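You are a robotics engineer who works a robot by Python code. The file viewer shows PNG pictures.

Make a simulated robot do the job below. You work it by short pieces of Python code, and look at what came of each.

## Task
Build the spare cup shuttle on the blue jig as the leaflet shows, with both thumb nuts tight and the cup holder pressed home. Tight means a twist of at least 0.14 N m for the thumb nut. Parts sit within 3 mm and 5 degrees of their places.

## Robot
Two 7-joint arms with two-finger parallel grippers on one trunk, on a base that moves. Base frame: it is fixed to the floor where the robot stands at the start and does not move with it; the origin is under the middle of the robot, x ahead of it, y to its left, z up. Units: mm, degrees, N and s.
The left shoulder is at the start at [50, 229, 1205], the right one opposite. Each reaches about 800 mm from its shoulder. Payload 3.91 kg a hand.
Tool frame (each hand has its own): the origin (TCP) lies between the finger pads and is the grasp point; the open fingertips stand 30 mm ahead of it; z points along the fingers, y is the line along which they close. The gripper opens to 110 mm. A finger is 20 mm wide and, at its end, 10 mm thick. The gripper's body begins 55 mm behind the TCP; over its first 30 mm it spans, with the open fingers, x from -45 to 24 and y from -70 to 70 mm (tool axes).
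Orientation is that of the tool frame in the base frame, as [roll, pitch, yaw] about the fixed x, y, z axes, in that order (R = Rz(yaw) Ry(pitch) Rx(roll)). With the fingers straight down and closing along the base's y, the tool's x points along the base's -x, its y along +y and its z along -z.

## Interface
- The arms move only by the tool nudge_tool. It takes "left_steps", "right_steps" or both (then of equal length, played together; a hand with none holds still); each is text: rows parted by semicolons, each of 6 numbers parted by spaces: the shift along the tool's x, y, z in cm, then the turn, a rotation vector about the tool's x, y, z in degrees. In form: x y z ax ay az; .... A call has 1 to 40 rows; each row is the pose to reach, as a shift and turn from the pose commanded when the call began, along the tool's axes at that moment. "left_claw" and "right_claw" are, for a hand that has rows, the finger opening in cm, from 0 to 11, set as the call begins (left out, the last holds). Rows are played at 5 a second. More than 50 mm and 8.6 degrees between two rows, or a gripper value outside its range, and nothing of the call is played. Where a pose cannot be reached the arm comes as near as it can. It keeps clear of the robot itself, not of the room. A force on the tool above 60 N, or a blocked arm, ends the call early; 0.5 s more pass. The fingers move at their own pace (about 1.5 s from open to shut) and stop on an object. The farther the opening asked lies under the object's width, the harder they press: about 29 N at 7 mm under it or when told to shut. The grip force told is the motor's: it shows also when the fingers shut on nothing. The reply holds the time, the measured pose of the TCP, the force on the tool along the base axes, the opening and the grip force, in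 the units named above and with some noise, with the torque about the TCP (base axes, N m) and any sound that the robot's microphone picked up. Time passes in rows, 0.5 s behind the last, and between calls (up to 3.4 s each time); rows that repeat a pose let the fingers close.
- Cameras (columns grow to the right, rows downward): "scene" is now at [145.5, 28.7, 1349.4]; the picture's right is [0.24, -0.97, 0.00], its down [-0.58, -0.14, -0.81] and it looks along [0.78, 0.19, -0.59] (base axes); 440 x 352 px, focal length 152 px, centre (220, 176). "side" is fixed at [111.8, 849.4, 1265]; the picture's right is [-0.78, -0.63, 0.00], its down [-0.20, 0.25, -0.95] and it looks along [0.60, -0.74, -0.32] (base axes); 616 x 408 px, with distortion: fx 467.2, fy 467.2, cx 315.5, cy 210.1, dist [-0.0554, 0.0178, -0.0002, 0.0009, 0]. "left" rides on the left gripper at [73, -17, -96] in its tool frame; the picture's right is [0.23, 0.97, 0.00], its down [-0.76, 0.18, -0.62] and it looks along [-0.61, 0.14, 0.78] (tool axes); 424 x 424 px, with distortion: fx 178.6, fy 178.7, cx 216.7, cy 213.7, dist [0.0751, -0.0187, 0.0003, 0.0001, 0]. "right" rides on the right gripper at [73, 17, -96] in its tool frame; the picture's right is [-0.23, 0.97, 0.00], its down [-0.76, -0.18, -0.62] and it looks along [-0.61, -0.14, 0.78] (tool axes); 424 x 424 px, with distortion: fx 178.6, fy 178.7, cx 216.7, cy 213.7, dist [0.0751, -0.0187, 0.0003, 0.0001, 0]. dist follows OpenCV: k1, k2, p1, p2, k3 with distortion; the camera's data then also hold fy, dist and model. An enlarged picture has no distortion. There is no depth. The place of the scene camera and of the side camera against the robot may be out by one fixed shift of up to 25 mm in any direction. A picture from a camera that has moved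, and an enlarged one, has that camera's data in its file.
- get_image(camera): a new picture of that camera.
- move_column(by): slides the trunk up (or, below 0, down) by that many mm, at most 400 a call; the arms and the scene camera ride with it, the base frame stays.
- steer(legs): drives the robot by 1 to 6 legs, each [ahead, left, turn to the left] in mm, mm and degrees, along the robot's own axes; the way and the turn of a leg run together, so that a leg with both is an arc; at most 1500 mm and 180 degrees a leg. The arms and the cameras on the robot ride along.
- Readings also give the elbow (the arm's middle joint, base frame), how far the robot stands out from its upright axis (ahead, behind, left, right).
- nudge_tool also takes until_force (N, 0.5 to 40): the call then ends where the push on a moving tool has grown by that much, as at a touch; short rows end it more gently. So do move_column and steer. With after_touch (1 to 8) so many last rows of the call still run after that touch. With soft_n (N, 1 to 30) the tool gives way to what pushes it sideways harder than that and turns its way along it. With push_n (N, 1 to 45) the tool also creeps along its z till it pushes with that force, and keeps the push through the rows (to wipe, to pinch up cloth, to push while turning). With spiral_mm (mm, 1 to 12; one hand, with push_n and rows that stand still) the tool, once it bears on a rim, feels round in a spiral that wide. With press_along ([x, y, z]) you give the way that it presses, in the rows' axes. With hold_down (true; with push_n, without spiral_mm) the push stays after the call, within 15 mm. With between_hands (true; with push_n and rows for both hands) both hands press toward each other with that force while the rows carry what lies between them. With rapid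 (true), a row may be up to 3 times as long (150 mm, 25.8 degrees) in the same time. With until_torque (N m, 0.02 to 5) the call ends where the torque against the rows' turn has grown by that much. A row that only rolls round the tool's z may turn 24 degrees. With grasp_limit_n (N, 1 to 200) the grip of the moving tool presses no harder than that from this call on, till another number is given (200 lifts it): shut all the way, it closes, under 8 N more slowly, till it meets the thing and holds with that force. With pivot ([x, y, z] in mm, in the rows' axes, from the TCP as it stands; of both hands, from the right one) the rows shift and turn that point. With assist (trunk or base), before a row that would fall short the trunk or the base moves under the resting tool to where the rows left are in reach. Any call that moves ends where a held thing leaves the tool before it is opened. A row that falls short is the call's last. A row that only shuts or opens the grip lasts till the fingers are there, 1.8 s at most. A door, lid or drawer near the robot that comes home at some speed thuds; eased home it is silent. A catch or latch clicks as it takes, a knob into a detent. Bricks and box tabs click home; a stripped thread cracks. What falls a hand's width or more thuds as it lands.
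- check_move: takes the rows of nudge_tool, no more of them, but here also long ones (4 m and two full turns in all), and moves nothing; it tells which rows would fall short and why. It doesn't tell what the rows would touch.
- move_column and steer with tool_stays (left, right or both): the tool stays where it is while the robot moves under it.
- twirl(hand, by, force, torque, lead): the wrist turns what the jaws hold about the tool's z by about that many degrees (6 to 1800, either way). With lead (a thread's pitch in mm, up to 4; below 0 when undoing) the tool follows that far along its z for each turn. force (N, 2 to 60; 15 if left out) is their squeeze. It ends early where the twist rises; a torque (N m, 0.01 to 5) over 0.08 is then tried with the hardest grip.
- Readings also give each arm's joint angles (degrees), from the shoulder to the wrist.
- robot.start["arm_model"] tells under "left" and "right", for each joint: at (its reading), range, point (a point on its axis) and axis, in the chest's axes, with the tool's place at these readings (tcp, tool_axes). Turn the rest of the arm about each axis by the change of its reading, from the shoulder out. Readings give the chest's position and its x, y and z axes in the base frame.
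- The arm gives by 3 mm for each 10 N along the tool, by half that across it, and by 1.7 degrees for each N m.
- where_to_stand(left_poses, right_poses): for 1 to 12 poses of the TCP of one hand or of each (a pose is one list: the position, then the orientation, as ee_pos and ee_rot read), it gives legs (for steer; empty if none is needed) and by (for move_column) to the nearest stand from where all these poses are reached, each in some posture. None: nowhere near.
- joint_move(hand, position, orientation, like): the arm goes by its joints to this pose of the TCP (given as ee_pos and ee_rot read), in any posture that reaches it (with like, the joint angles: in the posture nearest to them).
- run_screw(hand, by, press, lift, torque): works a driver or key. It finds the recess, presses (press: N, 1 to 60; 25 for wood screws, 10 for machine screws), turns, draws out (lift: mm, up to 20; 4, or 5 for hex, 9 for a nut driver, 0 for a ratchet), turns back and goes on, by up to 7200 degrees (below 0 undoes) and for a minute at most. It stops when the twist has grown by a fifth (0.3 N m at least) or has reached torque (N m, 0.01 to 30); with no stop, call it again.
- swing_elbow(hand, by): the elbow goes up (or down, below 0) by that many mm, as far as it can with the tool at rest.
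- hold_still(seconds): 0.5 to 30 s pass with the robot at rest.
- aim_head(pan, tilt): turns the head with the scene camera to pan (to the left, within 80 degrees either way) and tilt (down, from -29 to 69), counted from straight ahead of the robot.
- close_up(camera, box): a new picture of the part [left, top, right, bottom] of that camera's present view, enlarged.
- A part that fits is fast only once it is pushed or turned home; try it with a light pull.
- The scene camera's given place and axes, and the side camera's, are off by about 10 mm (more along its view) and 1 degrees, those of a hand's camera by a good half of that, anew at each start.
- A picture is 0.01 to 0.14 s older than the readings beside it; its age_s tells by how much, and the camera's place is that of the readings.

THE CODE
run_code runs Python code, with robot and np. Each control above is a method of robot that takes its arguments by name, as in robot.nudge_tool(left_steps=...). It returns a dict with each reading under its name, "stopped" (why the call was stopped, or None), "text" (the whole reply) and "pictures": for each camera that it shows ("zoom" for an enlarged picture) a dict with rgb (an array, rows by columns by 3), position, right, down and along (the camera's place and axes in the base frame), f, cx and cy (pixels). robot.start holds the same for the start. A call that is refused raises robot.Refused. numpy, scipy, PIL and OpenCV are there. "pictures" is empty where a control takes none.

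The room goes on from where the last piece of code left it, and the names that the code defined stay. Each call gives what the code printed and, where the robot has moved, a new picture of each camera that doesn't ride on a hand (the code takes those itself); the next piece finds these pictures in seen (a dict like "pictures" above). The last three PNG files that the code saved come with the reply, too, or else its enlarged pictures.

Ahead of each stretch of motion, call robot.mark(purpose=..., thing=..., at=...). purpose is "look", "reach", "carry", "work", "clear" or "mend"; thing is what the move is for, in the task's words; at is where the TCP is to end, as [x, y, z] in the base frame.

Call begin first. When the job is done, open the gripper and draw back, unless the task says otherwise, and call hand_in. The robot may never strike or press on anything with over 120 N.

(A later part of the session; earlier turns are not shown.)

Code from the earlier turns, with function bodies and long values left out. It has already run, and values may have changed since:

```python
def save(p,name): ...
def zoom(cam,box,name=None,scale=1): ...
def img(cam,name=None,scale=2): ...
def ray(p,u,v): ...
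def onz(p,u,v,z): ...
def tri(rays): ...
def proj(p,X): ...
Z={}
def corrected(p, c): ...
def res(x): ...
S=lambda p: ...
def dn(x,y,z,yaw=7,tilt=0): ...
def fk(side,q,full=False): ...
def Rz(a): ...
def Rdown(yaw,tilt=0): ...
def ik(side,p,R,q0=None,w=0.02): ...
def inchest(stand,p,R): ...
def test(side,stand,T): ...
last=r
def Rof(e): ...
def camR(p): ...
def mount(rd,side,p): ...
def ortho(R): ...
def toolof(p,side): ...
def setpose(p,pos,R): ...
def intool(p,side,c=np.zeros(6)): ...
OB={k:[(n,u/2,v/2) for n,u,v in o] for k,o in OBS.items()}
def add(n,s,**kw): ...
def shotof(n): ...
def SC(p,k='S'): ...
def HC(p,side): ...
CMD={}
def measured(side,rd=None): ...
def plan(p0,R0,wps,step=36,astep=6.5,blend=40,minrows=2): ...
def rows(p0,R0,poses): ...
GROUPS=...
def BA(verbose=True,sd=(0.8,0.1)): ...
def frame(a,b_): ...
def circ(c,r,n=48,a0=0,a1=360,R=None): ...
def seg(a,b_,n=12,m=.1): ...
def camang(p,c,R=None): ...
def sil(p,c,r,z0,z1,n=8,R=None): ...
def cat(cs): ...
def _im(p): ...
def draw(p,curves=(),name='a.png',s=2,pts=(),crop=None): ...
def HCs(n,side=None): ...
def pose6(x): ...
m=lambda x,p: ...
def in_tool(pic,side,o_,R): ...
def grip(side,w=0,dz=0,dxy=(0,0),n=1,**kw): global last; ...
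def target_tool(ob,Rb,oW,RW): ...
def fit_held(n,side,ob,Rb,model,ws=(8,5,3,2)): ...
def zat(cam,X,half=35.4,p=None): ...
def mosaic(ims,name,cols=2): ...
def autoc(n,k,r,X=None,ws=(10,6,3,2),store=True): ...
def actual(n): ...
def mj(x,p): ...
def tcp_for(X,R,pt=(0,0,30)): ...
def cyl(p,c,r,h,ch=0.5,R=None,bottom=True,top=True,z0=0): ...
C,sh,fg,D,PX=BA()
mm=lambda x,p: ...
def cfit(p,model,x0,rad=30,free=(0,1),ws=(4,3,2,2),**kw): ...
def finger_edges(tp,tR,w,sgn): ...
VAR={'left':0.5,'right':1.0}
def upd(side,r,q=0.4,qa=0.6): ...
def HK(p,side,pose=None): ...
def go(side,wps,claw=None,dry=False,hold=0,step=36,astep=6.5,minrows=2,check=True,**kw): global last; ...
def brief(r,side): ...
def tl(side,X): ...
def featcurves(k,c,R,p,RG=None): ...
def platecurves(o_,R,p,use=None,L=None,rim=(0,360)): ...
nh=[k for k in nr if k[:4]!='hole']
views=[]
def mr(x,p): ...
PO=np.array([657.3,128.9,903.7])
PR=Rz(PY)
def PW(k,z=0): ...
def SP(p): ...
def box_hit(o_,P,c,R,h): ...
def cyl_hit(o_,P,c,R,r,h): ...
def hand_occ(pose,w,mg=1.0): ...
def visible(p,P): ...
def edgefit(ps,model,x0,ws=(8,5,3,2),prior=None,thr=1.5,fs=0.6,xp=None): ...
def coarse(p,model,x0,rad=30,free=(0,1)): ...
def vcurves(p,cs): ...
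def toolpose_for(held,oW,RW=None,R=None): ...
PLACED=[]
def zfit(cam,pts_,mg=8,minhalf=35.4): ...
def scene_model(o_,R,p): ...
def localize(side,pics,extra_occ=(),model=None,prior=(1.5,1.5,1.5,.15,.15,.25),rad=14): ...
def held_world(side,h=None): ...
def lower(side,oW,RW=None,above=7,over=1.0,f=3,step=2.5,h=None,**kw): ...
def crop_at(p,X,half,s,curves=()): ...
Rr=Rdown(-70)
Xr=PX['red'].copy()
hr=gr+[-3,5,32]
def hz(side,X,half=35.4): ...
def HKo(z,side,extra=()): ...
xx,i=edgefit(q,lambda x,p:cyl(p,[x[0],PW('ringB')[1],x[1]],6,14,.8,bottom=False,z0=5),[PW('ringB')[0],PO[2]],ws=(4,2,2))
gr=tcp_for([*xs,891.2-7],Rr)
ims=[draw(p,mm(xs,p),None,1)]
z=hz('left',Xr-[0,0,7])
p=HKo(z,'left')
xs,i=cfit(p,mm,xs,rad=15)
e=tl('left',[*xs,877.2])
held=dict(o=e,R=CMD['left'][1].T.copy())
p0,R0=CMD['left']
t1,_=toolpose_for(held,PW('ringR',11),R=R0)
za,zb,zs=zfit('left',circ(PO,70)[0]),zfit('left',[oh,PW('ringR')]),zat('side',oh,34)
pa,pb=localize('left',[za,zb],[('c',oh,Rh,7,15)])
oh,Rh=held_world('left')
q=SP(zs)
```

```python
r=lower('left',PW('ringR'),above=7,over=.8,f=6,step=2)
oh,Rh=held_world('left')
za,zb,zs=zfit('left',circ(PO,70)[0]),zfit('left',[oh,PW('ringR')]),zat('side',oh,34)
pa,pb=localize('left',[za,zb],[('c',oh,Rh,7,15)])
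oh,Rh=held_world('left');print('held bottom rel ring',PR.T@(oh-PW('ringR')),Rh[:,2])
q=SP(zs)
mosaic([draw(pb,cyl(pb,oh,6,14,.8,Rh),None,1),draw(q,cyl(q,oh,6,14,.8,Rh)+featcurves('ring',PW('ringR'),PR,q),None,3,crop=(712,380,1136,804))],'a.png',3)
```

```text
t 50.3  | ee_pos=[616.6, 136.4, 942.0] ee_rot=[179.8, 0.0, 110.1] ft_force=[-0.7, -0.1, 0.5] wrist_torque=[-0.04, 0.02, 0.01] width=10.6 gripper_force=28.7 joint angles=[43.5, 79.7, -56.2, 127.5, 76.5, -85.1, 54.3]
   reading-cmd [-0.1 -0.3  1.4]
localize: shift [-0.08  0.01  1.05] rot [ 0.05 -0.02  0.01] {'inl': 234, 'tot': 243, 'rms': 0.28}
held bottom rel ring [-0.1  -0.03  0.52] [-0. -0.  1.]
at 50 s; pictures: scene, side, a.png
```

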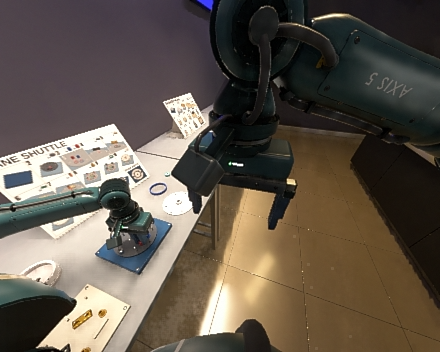

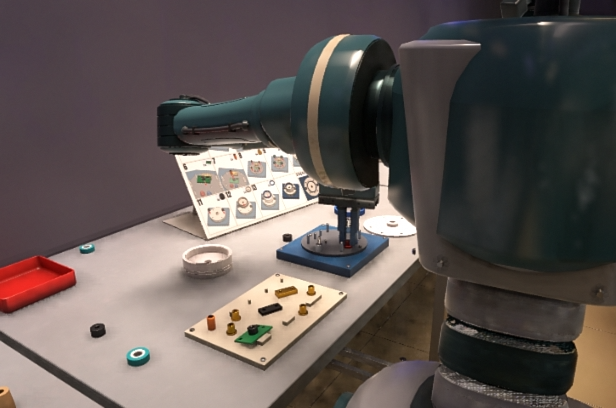

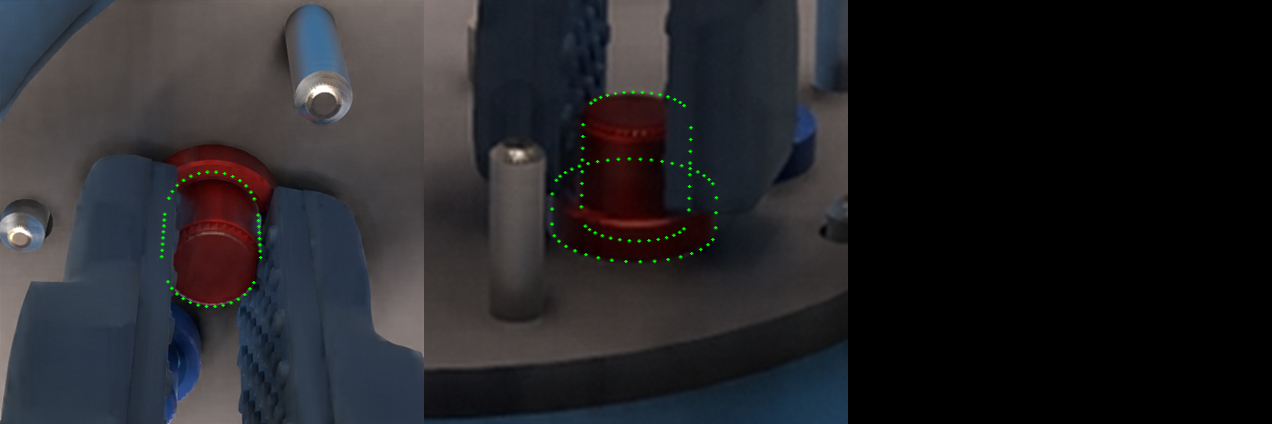

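```python
Z['S17a']=zat('side',PX['w1'],34)
mw=lambda x,p:cyl(p,[x[0],x[1],x[2]],x[3],x[4],.5)
xw,i=cfit(HCs('L9c'),mw,[*PX['w1'][:2],877.5,16.5,10.5],rad=10,prior=[2,2,.3,2,1]);print(xw,i)
xw2,i=cfit(SC(Z['S17a']),mw,xw,rad=10,prior=[.3,.3,1,2,1]);print(xw2,i)
robot.mark(purpose='clear',thing='red magnet',at=(CMD['left'][0]+[0,0,55]).round().tolist())
r=grip('left',19,dz=0,n=1)
PLACED.append(('c',PW('ringR'),PR,6.5,14.5))
Rw=Rdown(3,12);Xw=np.r_[PX['w1'][:2],877.3];gw=tcp_for(Xw+[0,0,6.5],Rw,(0,0,27));hw=gw-Rw[:,2]*32
p0,R0=CMD['left']
r=go('left',[(p0+[0,0,42],R0,12),(p0+[12,14,58],R0)],step=30)
robot.mark(purpose='reach',thing='wheel',at=gw.round().tolist())
r=go('left',[(np.array([860,390,1005.]),Rdown(-30,6),130),(hw+[-30,0,22],Rw,25),(hw,Rw)],claw=48)
z=hz('left',Xw+[0,0,5],45);p=HKo(z,'left');x,i=cfit(p,mw,[*Xw,xw[3],xw[4]],prior=[3,3,.01,2,1]);print(x,i)
mosaic([draw(p,mw(x,p),None,1),draw(HCs('L9c'),mw(xw,HCs('L9c')),None,1),zoom('side',[303,218,371,263])['rgb']],'a.png',3)
```

```text
[1074.35  453.58  877.49   15.35   11.86] {'inl': 23, 'tot': 44, 'rms': 0.33}
[1073.35  455.03  877.92   14.81   11.2 ] {'inl': 41, 'tot': 44, 'rms': 0.15}
t 50.9  | ee_pos=[616.6, 136.4, 941.9] ee_rot=[179.8, 0.0, 110.1] ft_force=[0.1, -0.5, 0.2] wrist_torque=[-0.03, 0.0, 0.0] width=18.6 gripper_force=0.0 joint angles=[43.5, 79.7, -56.2, 127.5, 76.5, -85.1, 54.3]
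t 52.3  | ee_pos=[630.5, 150.8, 1000.4] ee_rot=[179.8, 0.0, 110.1] ft_force=[0.0, 0.4, 0.0] wrist_torque=[0.02, 0.0, 0.01] width=18.6 gripper_force=0.1 joint angles=[48.1, 86.3, -50.7, 130.6, 86.3, -89.7, 51.7]
   reading-cmd [0.9 1.  0.1]
t 56.3  | ee_pos=[1065.6, 452.2, 941.3] ee_rot=[-179.7, 11.9, -177.0] ft_force=[0.6, 0.2, 0.3] wrist_torque=[0.03, 0.0, 0.01] width=47.7 gripper_force=0.0 joint angles=[63.0, 104.7, -101.7, 47.9, 118.3, -56.5, 19.0]
   reading-cmd [ 2.3 -0.7 -1.2]
[1076.63  454.85  877.3    15.3    11.98] {'inl': 29, 'tot': 44, 'rms': 0.4}
at 56 s; pictures: scene, side, a.png
```

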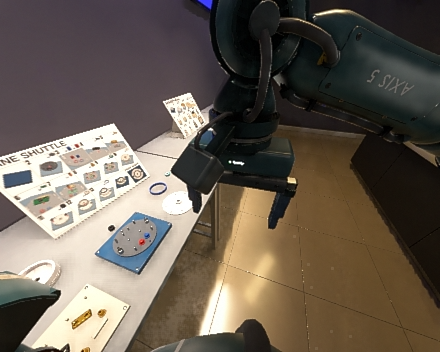

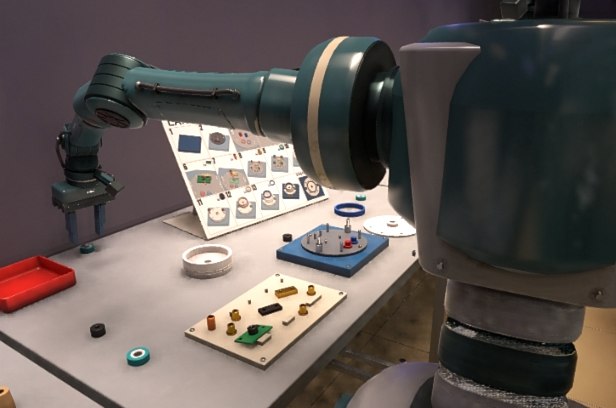

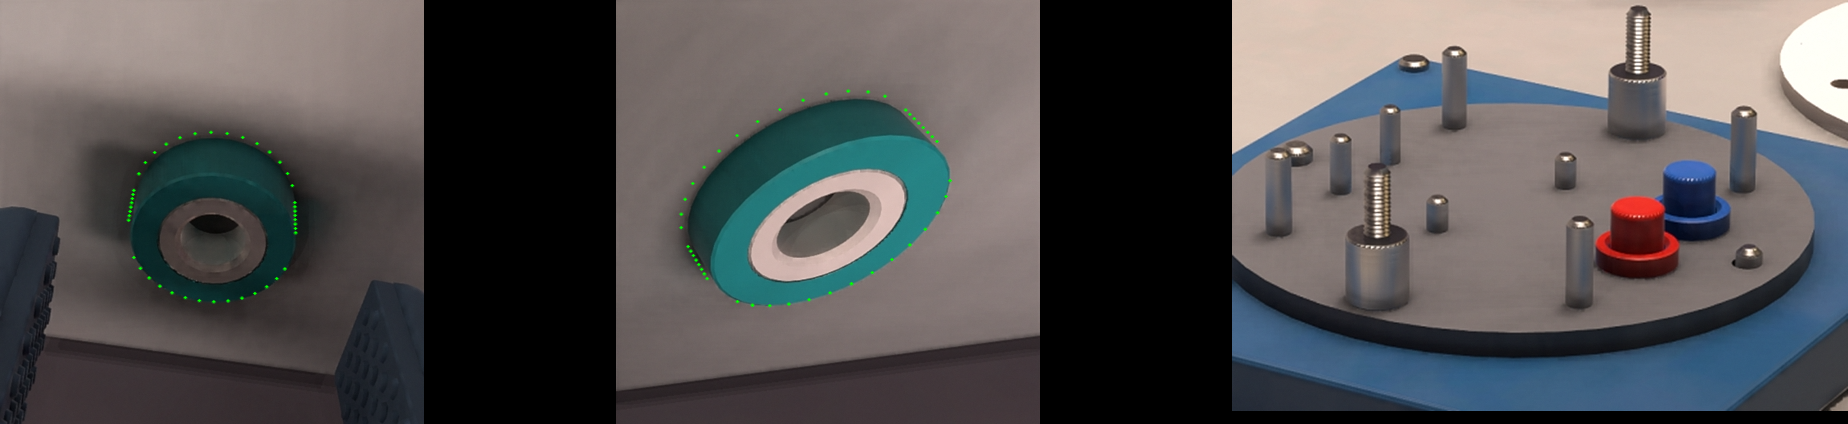

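```python
WH=dict(r=14.85,ri=9.3,h=11.)
def wheel(p,c,R=None,W=None):
    W=W or WH;R_=np.eye(3) if R is None else R;c=np.array(c,float);t=c+R_[:,2]*W['h']
    return [circ(t-R_[:,2]*.1,W['r'],48,R=R),circ(t,W['ri'],40,R=R)]+sil(p,c,W['r']+.08,.5,W['h']-.5,5,R)
mw=lambda x,p:wheel(p,[x[0],x[1],877.4],None,dict(r=x[2],ri=x[3],h=11))
x,i=cfit(p,mw,[1076.6,454.8,14.85,9.3],rad=10,ws=(6,4,2,2));print(x,i);ims=[draw(p,mw(x,p),None,1)]
x9,i=cfit(HCs('L9c'),mw,[1074.6,454.2,14.85,9.3],rad=10,ws=(6,4,2,2));print(x9,i)
WH.update(r=(x[2]+x9[2])/2,ri=(x[3]+x9[3])/2)
mw=lambda x,p:wheel(p,[x[0],x[1],877.4]);xs=x[:2]
gw=tcp_for([*xs,877.4+6.5],Rw,(0,0,27))
r=go('left',[(gw-Rw[:,2]*16,Rw,8),(gw,Rw)],step=16,claw=42)
z=hz('left',[*xs,885],40);p=HKo(z,'left');xs,i=cfit(p,mw,xs);e=tl('left',[*xs,883.9]);print(xs,i,e)
ims.append(draw(p,mw(xs,p),None,1));mosaic(ims,'a.png',3)
assert i['inl']>50 and abs(e[1])<3 and abs(e[0])<4
r=grip('left',0,dxy=(CMD['left'][1]@[0,e[1],0])[:2],n=2)
z=hz('left',[*xs,885],40);p=HKo(z,'left');xs,i=cfit(p,mw,xs,rad=15);e=tl('left',[*xs,877.4]);print(xs,i,e)
ims.append(draw(p,mw(xs,p),None,1));mosaic(ims,'a.png',3)
heldL=dict(o=e,R=CMD['left'][1].T.copy())
```

```text
[1077.29  455.3    15.05    9.97] {'inl': 85, 'tot': 98, 'rms': 0.3}
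[1075.21  454.56   14.92    9.88] {'inl': 94, 'tot': 98, 'rms': 0.32}
t 57.1  | ee_pos=[1071.3, 454.5, 911.3] ee_rot=[-179.7, 11.9, -177.0] ft_force=[-0.4, -0.6, 1.9] wrist_torque=[0.02, 0.04, 0.03] width=41.9 gripper_force=0.0 joint angles=[65.9, 99.6, -112.7, 41.1, 127.6, -53.2, 14.0]
   reading-cmd [-0.5  0.  -0. ]
[1076.88  455.55] {'inl': 74, 'tot': 98, 'rms': 0.51} [ 0.19  0.28 26.94]
t 58.1  | ee_pos=[1071.2, 455.9, 911.9] ee_rot=[180.0, 12.1, -177.0] ft_force=[-1.1, 0.1, 2.6] wrist_torque=[0.07, 0.02, -0.01] width=28.4 gripper_force=28.8 joint angles=[65.8, 99.6, -112.6, 41.1, 127.5, -53.2, 14.0]
[1077.06  455.71] {'inl': 57, 'tot': 72, 'rms': 0.51} [ 1.36  0.16 33.34]
at 58 s; pictures: scene, side, a.png
```

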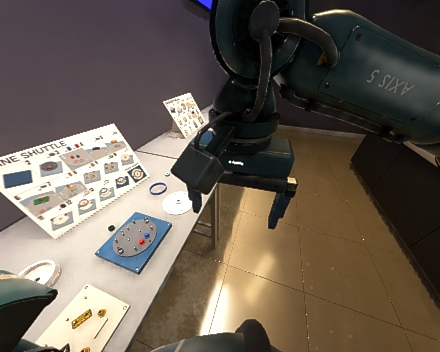

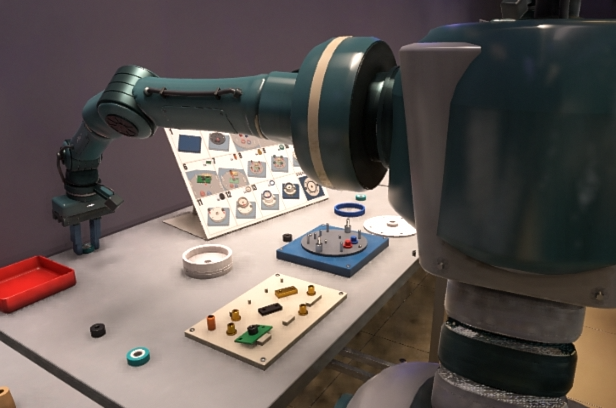

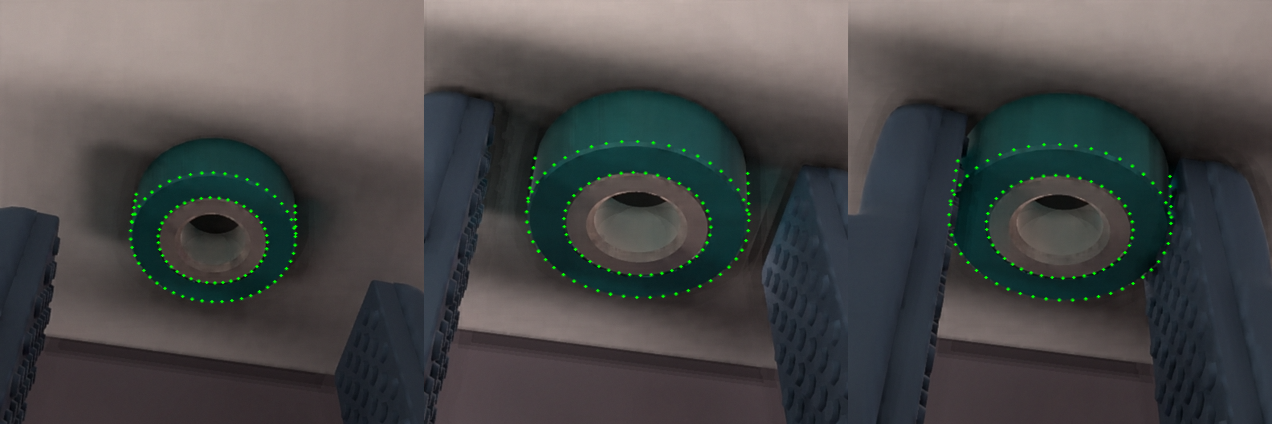

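```python
Z['S18a']=zoom('side',[195,294,297,362],'a.png',2)
Z['S18b']=zoom('side',[240,268,342,336],'b.png',2)
Z['C18']=zoom('scene',[45,278,137,352],'c.png',3)
```

```text
at 58 s; pictures: a.png, b.png, c.png
```

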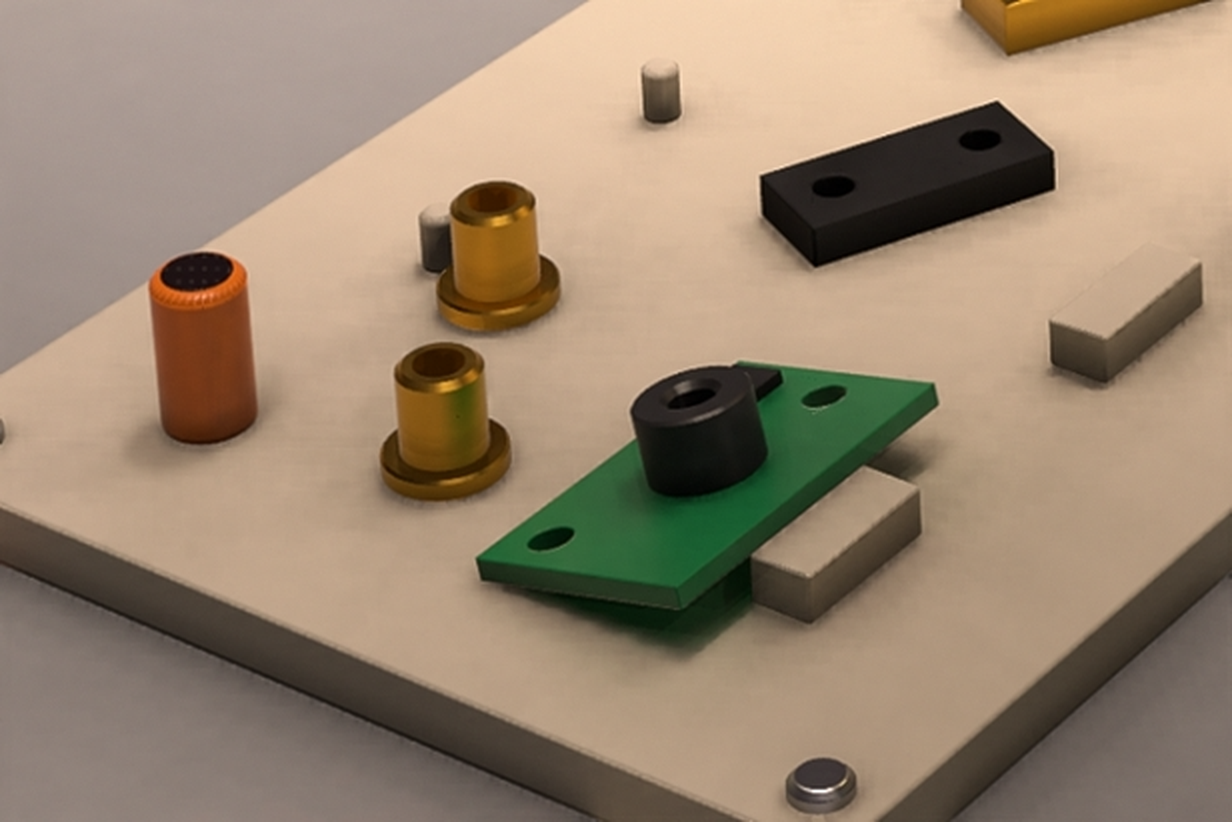

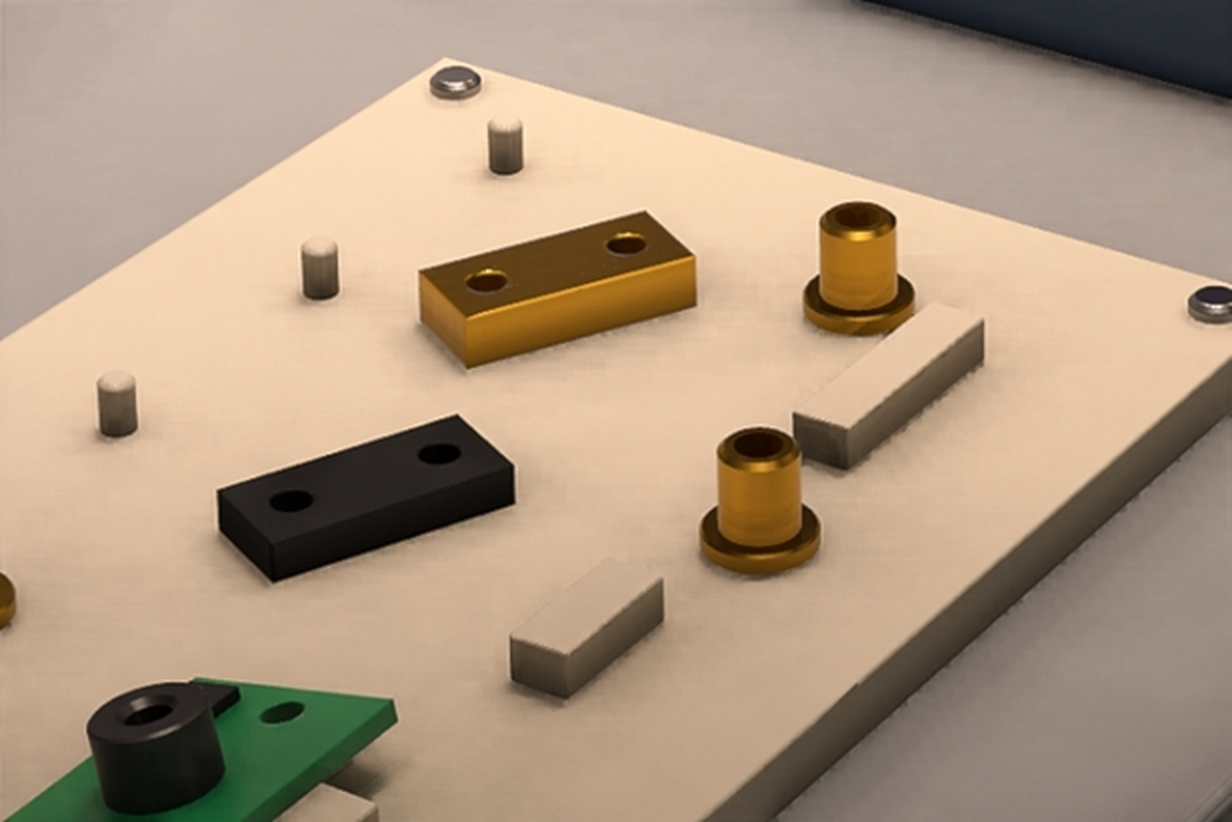

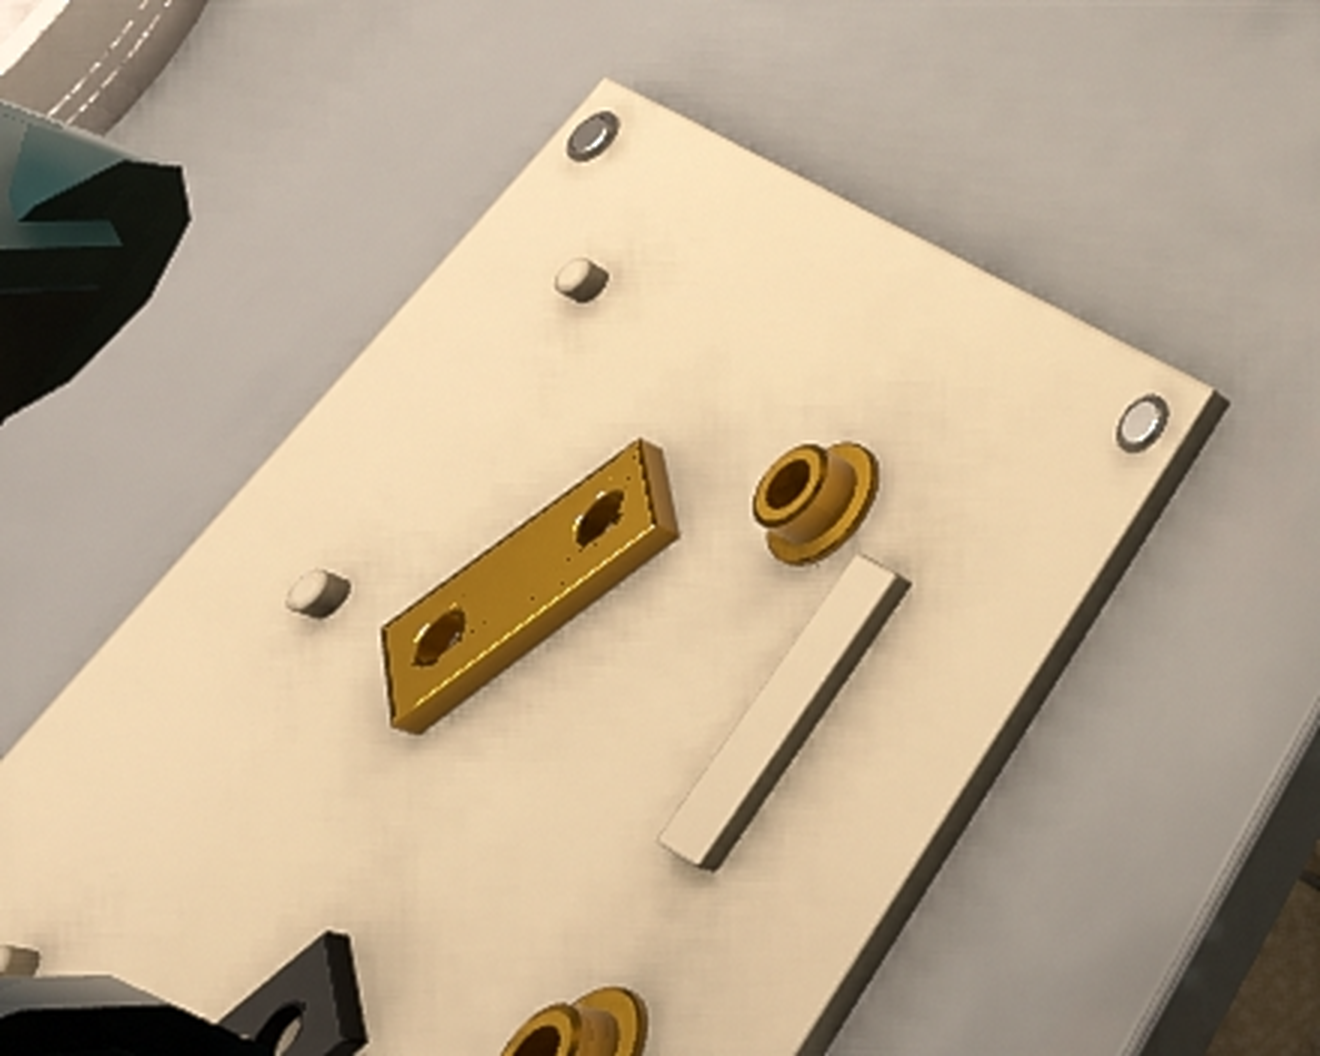

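```python
add('L0tray',2,k_r=(342,333),k_l=(394,355),g_r=(189,346),g_l=(240,369),b1=(148,293),b2=(316,258),b3=(483,424),b4=(573,394),ph_r=(512,305),ph_l=(608,331),sock=(562,335),pc_nr=(501,279),pc_nl=(636,290),pc_fl=(621,342),pc_fr=(491,332))
add('S18a',2,k_l=(832,186),k_r=(979,139),b3=(493,198),b4=(439,361),orange=(197,270),ph_r=(823,396),ph_l=(550,538),sock=(690,394),pc_nr=(934,383),pc_nl=(678,589),pc_fl=(477,558),pc_fr=(740,361),T_nl=(821,777))
add('S18b',2,g_l=(486,280),g_r=(626,243),b1=(858,217),b2=(758,444),T_fr=(455,77),T_nr=(1213,299))
add('C18',3,T_fr=(592,135),T_nr=(1141,423),g_r=(599,517),g_l=(439,635),b1=(788,484))
GROUPS+=[['k_r','k_l'],['g_r','g_l'],['b1','b2','b3','b4']]
Cold=C.copy();C,sh,fg,D,PX=BA()
for k in ['k_r','k_l','g_r','g_l','b1','b2','b3','b4','orange','ph_r','ph_l','sock','pc_nr','pc_nl','pc_fl','pc_fr','T_nr','Pn','Pf']: print(k,PX[k].round(1))
_v=views[4];_p=SC(Z['S12b']);_x,i=edgefit(_p,lambda x,p:platecurves(*pose6(x),p,nh),_v[2],ws=(4,2,2),prior=[1,1,1,.05,.05,.2]);_so,_sR=pose6(_x);print(_x,i)
rng=np.random.default_rng(0)
def ikbest(side,p,R,seeds):
    best=None
    for q0 in seeds:
        q,e=ik(side,p,R,q0)
        if best is None or e<best[1]-0.01: best=(q,e)
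        if e<.1: break
    return best
SEED={'right':[[95,30,-95,100,-85,85,-90],[110,0,-80,80,-70,90,-60]],'left':[[60,80,-70,100,85,-85,90],[95,30,-95,100,85,-85,90]]}
def test(side,stand,T):
    for n,(p,yaw,tilt) in T.items():
        pc_,Rc=inchest(stand,p,Rdown(yaw,tilt));q,e=ikbest(side,pc_,Rc,SEED[side])
        el=fk(side,q,True)[2][3];el=Rz(stand[2])@el+[stand[0],stand[1],stand[3]]
        print(f'{n:8s} err {e:5.1f}',q.round(0),'elbow',el.round(0))
TR={'orange':((616,484,930),30,0),'pcb':((556,468,930),7,0),'black':((590,385,920),70,0),'jig0':((657,129,940),7,0),'jig90':((697,134,940),97,0),'jig-90':((697,134,940),-83,0),'w3':((823,-217,910),-30,0),'w4':((730,-247,910),-30,0),'top':((639,-77,915),-20,0)}
TL={'jigL':((691,172,940),-83,12),'jigR':((700,95,940),-83,0),'w2':((646,589,910),7,0),'nut1':((751,594,910),7,0),'cup':((809,339,920),7,0),'jig':((657,129,970),-20,0)}
for st in [(265,240,15,1205),(250,260,20,1160)]:
    print(st);test('right',st,TR);test('left',st,TL)
```

```text
cost 59.76336809807866 228
[[  1.22  -5.02  11.52   0.11  -0.57   0.35]
 [ -2.43  -4.17  -2.03   0.74  -0.05  -0.53]
 [ -1.71   5.63   7.36  -0.06  -0.28   0.26]
 [  5.08 -10.27 -26.49  -1.06   0.53  -0.51]] [ 1.4   4.44 17.42] [ 9.52 29.93]
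{'C0': [0.02, -0.09, 0.0, -0.0, 0.02, 0.0], 'C1': [0.02, -0.06, -0.1, -0.03, -0.0, 0.01], 'C18': [0.05, 0.01, 0.02, 0.01, -0.01, -0.02], 'L0': [-0.63, -0.43, 0.39, 0.08, -0.05, 0.04], 'L1': [1.26, -0.11, -0.9, 0.04, 0.1, 0.08], 'L2': [-0.27, 0.04, 0.13, -0.05, -0.0, 0.01], 'L6': [0.18, 0.12, 0.1, -0.07, -0.04, -0.15], 'L9': [-0.23, -0.4, -0.66, 0.03, 0.0, 0.02], 'R0': [-0.3, -0.19, -0.08, 0.04, -0.01, 0.04]}
k_r [583.9 381.5 892.3]
k_l [590.6 402.6 892.4]
g_r [600.5 325.5 894.7]
g_l [608.6 345.8 894.7]
b1 [571.6 308.5 901.3]
b2 [541.7 365.  901.3]
b3 [611.6 442.6 901.4]
b4 [587.8 472.5 901.3]
orange [618.8 484.1 907.9]
ph_r [554.4 440.1 893.6]
ph_l [561.  479.4 891.1]
sock [557.1 459.4 902.5]
pc_nr [542.3 432.7 896.5]
pc_nl [535.9 481.9 896.1]
pc_fl [566.3 486.3 889.8]
pc_fr [572.9 436.7 889.6]
T_nr [532.  277.1 888.2]
Pn [598.2 121.6 906.8]
Pf [716.9 136.1 906.8]
[656.27 130.84 904.67  -0.04   0.     7.24] {'inl': 277, 'tot': 290, 'rms': 0.27}
(265, 240, 15, 1205)
orange   err   0.0 [  84.  -12.  -99.   71.  -93.   81. -112.] elbow [ 639.  188. 1169.]
pcb      err   0.0 [  84.  -11. -100.   84.  -95.   80.  -76.] elbow [ 641.  184. 1172.]
black    err   0.0 [  87.    5. -105.   99.  -95.   76. -139.] elbow [ 674.  106. 1186.]
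jig0     err   0.0 [  83.   58.  -98.  127. -101.   81. -102.] elbow [ 612. -164. 1180.]
jig90    err  35.9 [ 122.   35. -147.  126. -100.   48. -172.] elbow [ 637.  -73. 1329.]
jig-90   err   0.0 [ 84.  55. -97. 118. -99.  81. -18.] elbow [ 622. -153. 1181.]
w3       err   0.0 [  72.   77.  -88.   69.  -88.   75. -143.] elbow [ 533. -233. 1178.]
w4       err   0.0 [  48.   95.  -71.   88.  -86.   67. -141.] elbow [ 453. -268. 1214.]
top      err   0.0 [  40.   98.  -65.  128. -101.   66. -111.] elbow [ 444. -270. 1229.]
jigL     err   0.0 [ 78.  -9. -91.  74.  82. -76. -15.] elbow [ 558.  483. 1143.]
jigR     err  31.8 [ 77. -23. -90.  60.  76. -81. -15.] elbow [ 551.  409. 1142.]
w2       err   0.0 [ 77.  50. -91. 100.  79. -80.  43.] elbow [ 396.  746. 1155.]
nut1     err   0.0 [ 78.  33. -90.  70.  83. -81.  30.] elbow [ 471.  690. 1151.]
cup      err   0.0 [ 79.  -6. -90.  45.  81. -83.  44.] elbow [ 558.  500. 1147.]
jig      err   0.0 [ 85. -23. -94.  66.  87. -86.  54.] elbow [ 557.  412. 1181.]
(250, 260, 20, 1160)
orange   err   0.0 [  93.   -1. -100.   82.  -86.   80. -108.] elbow [ 658.  191. 1171.]
pcb      err   0.0 [  94.   -1. -101.   94.  -87.   79.  -73.] elbow [ 657.  191. 1179.]
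black    err   0.0 [  94.   15. -104.  108.  -90.   77. -138.] elbow [ 682.  107. 1178.]
jig0     err   0.0 [  87.   70.  -93.  131.  -95.   86. -106.] elbow [ 589. -163. 1152.]
jig90    err  50.8 [ 130.   48. -147.  132.  -99.   59. -172.] elbow [ 616.  -89. 1285.]
jig-90   err   0.0 [ 89.  67. -94. 122. -94.  85. -22.] elbow [ 602. -150. 1155.]
w3       err   0.0 [  67.   84.  -75.   67.  -89.   81. -148.] elbow [ 526. -209. 1145.]
w4       err   0.0 [  69.  102.  -86.   86.  -84.   75. -147.] elbow [ 440. -241. 1178.]
top      err   0.0 [  62.  109.  -80.  128.  -93.   71. -120.] elbow [ 409. -244. 1204.]
jigL     err   0.0 [ 84. -21. -90.  61.  89. -78. -22.] elbow [ 527.  466. 1132.]
jigR     err  67.5 [ 83. -23. -90.  65.  82. -73. -15.] elbow [ 525.  455. 1127.]
w2       err   0.0 [ 86.  39. -96.  95.  87. -82.  43.] elbow [ 394.  748. 1142.]
nut1     err   0.0 [ 85.  21. -92.  61.  88. -84.  28.] elbow [ 465.  680. 1132.]
cup      err   4.3 [ 84. -23. -90.  23.  86. -85.  33.] elbow [ 526.  456. 1132.]
jig      err  34.4 [ 90. -23. -90.  69.  89. -82.  52.] elbow [ 527.  456. 1158.]
at 58 s; pictures: none, as the robot has not moved
```

```python
robot.mark(purpose='carry',thing='wheel',at=[481,802,1040])
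p0,R0=CMD['left']
r=go('left',[(p0+[-15,0,60],R0,40),(np.array([850,370,1030.]),Rdown(-35,12),120),(np.array([667,148,1045.]),Rdown(-78,12))])
def steer(legs,**kw):
    global last
    r=robot.steer(legs=legs,**kw);last=r
    for s_ in ('left','right'): CMD[s_]=measured(s_);VAR[s_]=0.6
    print([ln for ln in r['text'].split('\n') if not ln.startswith(('left_joint','right_joint','chest axes','head'))]);return r
robot.mark(purpose='reach',thing='black block',at=[587,392,917])
r=steer([[-19,-24.5,85.1]])
pr=img('right','a.png')
```

```text
t 62.3  | ee_pos=[665.8, 147.4, 1045.4] ee_rot=[-179.8, 12.1, 102.1] ft_force=[0.2, -1.1, 0.2] wrist_torque=[0.03, -0.01, 0.0] width=28.4 gripper_force=29.0 joint angles=[49.0, 99.6, -47.1, 132.3, 89.2, -77.6, 36.3]
   reading-cmd [-1.2 -0.5 -0. ]
['time: 66.3', 'left_ee_pos: [477.6, 801.0, 1044.6]', 'left_ee_rot: [-179.8, 12.1, -172.6]', 'left_ft_force: [0.6, 0.1, 0.5]', 'left_wrist_torque: [-0.02, 0.02, 0.03]', 'left_width: 28.4', 'left_gripper_force: 28.9', 'left_elbow: [163.9, 921.1, 1241.1]', 'right_ee_pos: [478.9, 453.0, 1221.2]', 'right_ee_rot: [180.0, -0.1, -172.9]', 'right_ft_force: [0.2, 0.4, -0.2]', 'right_wrist_torque: [0.0, 0.0, 0.0]', 'right_width: 110.0', 'right_gripper_force: 0.1', 'right_elbow: [565.5, 176.5, 1326.8]', 'trunk travel left (down, up): [-428.0, 75.0]', 'robot x, y, heading: [199.9, 383.0, 7.1]', 'stands out: [403.0, 295.0, 603.0, 307.0]', 'chest position: [199.6, 382.7, 1208.4]']
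at 66 s; pictures: scene, side, a.png
```

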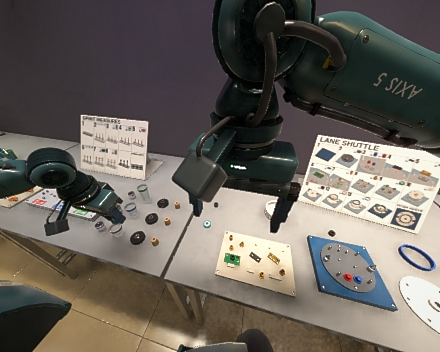

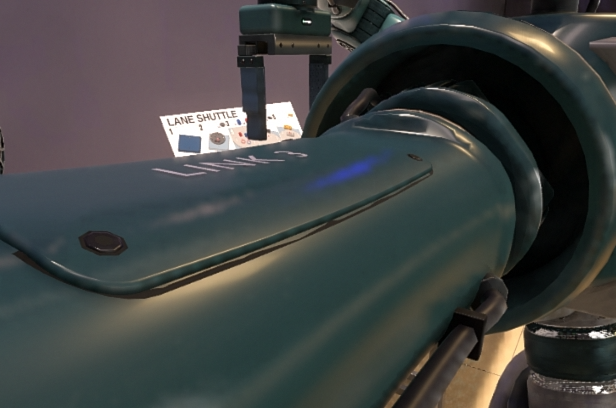

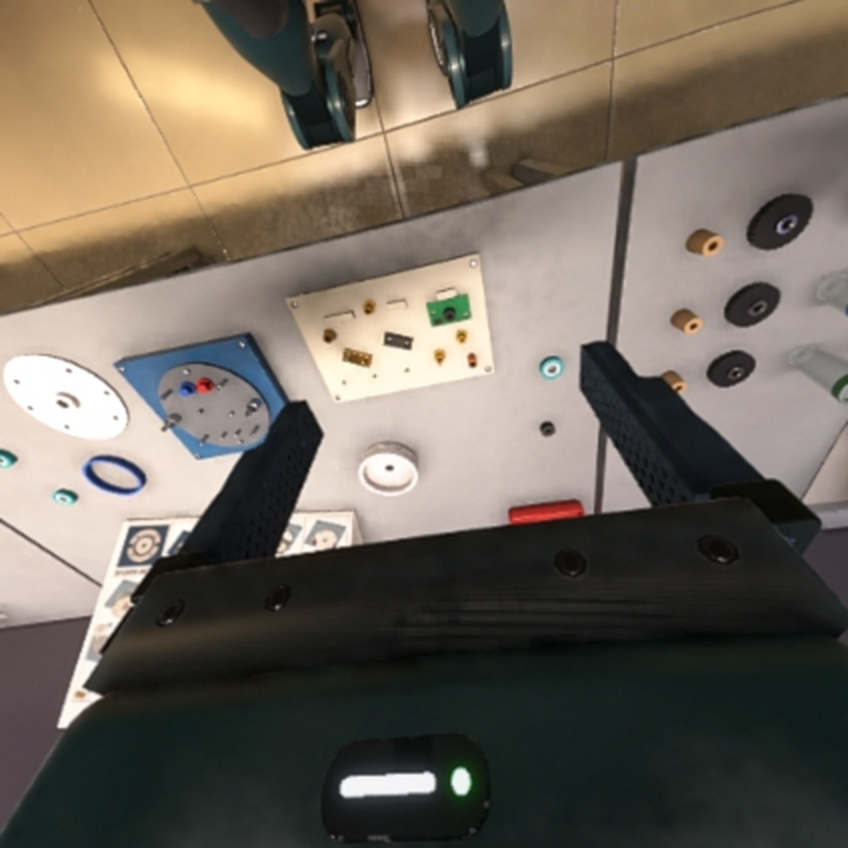

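```python
def autoc(n,k,r,X=None,rad=14,store=True,half=50):
    p=HCs(n) if n[0] in 'LR' else SC(corrected(Z[n],D.get(shotof(n),np.zeros(6))) if n[0]=='C' else Z[n],n[0]);X=PX[k] if X is None else X
    mm=lambda x,p:[circ([x[0],x[1],X[2]],x[2],32)]
    x,i=cfit(p,mm,[X[0],X[1],r],rad=rad,ws=(3,2),prior=[9,9,.1]);uv=proj(p,[x[0],x[1],X[2]])[0]
    if store: add(n,1,**{k:uv})
    print(k,(x[:2]-X[:2]).round(1),round(x[2],2),i['inl'],end='; ');im=draw(p,mm(x,p),None,2);u,v=np.clip((uv*2).astype(int),half,np.array(im.shape[1::-1])-half)
    return im[v-half:v+half,u-half:u+half]
ims=[]
for j,(k,r_) in enumerate([('T_nr',2.9),('T_nl',2.9),('T_fr',2.9),('T_fl',2.9),('J_nl',2.9),('J_nr',2.9),('J_fr',2.9),('tp1',3.3),('tp3',3.3),('tp5',3.3),('w3',9.9),('w4',9.9),('k_r',2.8),('k_l',2.8)]):
    n='R20'+'abcdefghijklmnop'[j];Z[n]=zat('right',PX[k]);ims.append(autoc(n,k,r_,half=90))
mosaic(ims,'a.png',7)
Z['C20a']=zoom('scene',[210,222,305,298],'b.png',2);Z['C20b']=zoom('scene',[298,228,408,316],'c.png',2)
```

```text
T_nr [ 0.6 -0.2] 2.8 29; T_nl [0.2 0.9] 2.88 32; T_fr [0.3 0.1] 3.02 25; T_fl [1.2 0.4] 3.07 24; J_nl [0.4 0.3] 3.09 29; J_nr [-0.3  3.2] 2.85 19; J_fr [0.9 0.2] 3.06 20; tp1 [0.7 0.2] 3.31 32; tp3 [0.7 0.3] 3.29 32; tp5 [0.7 0.1] 3.3 32; w3 [ 1.3 -0.3] 9.9 32; w4 [ 1.3 -0.7] 9.9 16; k_r [-0.1  1. ] 2.84 31; k_l [0.  0.7] 2.84 29;
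at 66 s; pictures: a.png, b.png, c.png
```

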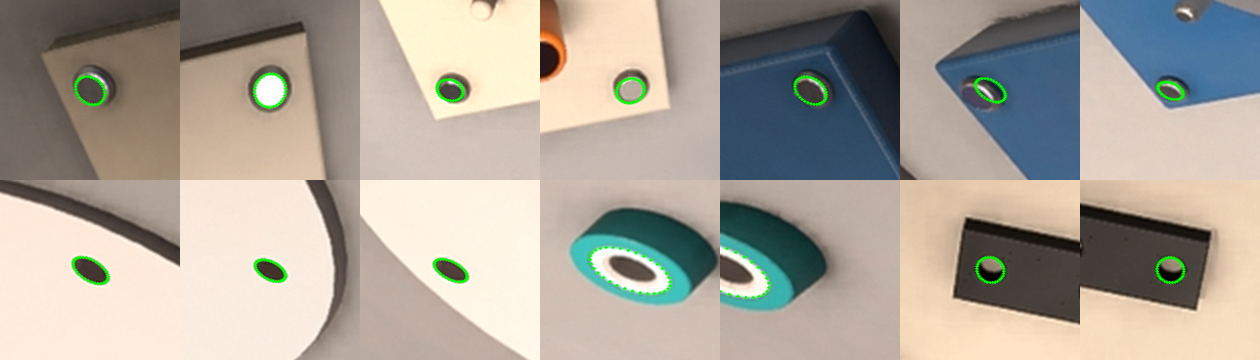

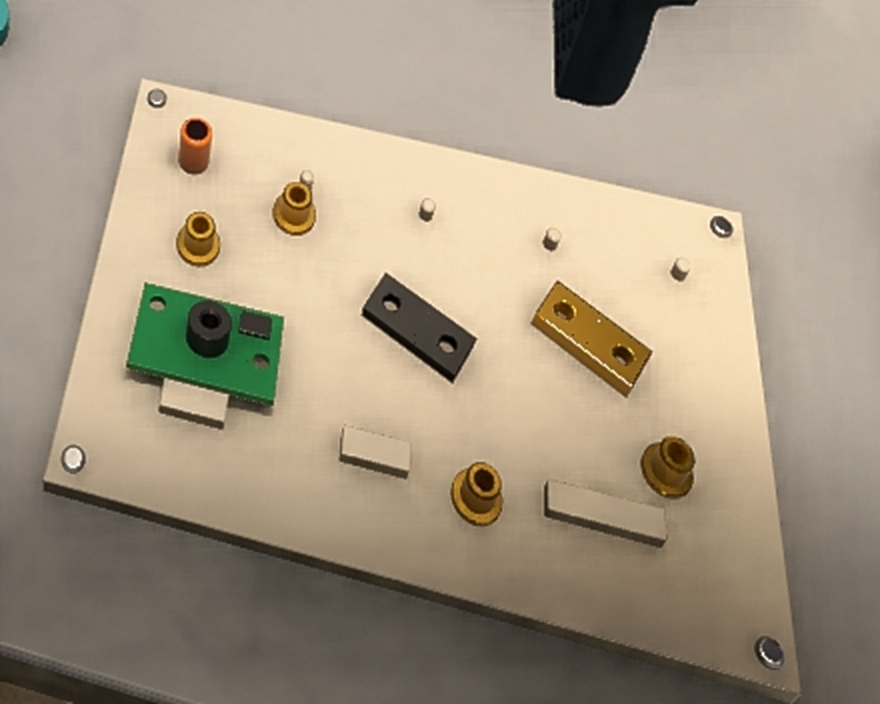

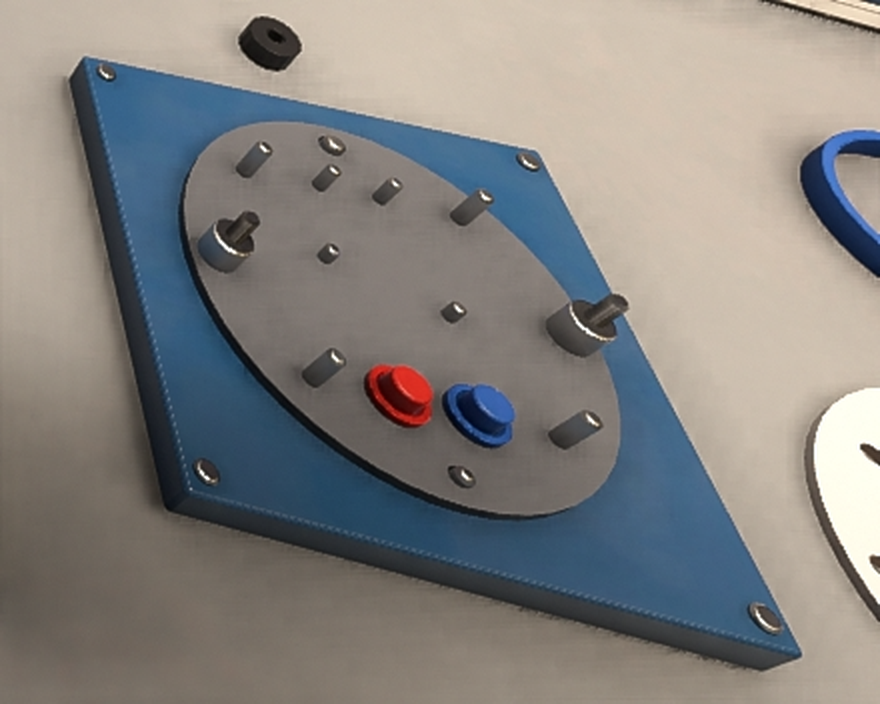

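```python
OB['J_nr']=[o_ for o_ in OB['J_nr'] if not o_[0].startswith('R20')];OB['w4']=[o_ for o_ in OB['w4'] if not o_[0].startswith('R20')]
TIPZ=31.2;ZY=886.4
ko,ky=frame(PX['k_r'],PX['k_l']);print(ko,ky)
Rk=Rdown(ky-90);hk=np.r_[ko[:2],ZY+TIPZ+30]
r=go('right',[(hk+[-15,8,70],Rk,60),(hk,Rk)],claw=52)
pr=img('right','a.png')
ims=[]
for j,(k,r_) in enumerate([('T_nr',2.9),('T_nl',2.9),('T_fr',2.9),('T_fl',2.9),('k_r',2.8),('k_l',2.8),('g_r',2.8),('g_l',2.8),('b1',3.3),('b2',3.3),('b3',3.3),('ph_r',2.8),('ph_l',2.8)]):
    p=HK(pr,'right');p['occ']=hand_occ(CMD['right'],52);uv=proj(p,PX[k])[0]
    if not visible(p,PX[k][None])[0] or uv.min()<10 or uv.max()>414: continue
    n='R21'+'abcdefghijklmnop'[j];Z[n]=zat('right',PX[k]);ims.append(autoc(n,k,r_,half=110,rad=22))
mosaic(ims,'b.png',5)
```

```text
[587.24 392.04 892.34] 72.24445337183597
t 69.0  | ee_pos=[587.3, 391.3, 948.7] ee_rot=[-179.9, 0.0, 162.2] ft_force=[1.0, -0.4, -0.1] wrist_torque=[-0.03, 0.0, 0.02] width=52.3 gripper_force=0.0 joint angles=[86.9, 22.8, -99.6, 107.5, -96.0, 80.6, -69.7]
   reading-cmd [ 0.7 -0.6  1.3]
T_nr [ 1.6 -2.7] 2.88 29; T_fl [3.4 1.1] 2.91 29; k_r [ 1.8 -0.7] 2.88 26; k_l [-1.   0.7] 2.77 15; b1 [ 2.1 -1.6] 3.32 31; b2 [ 1.5 -0.9] 3.3 32; b3 [2.3 0.2] 3.24 31; ph_r [ 1.5 -0.1] 2.78 26; ph_l [1.6 0.2] 2.76 15;
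at 69 s; pictures: scene, side, a.png, b.png
```

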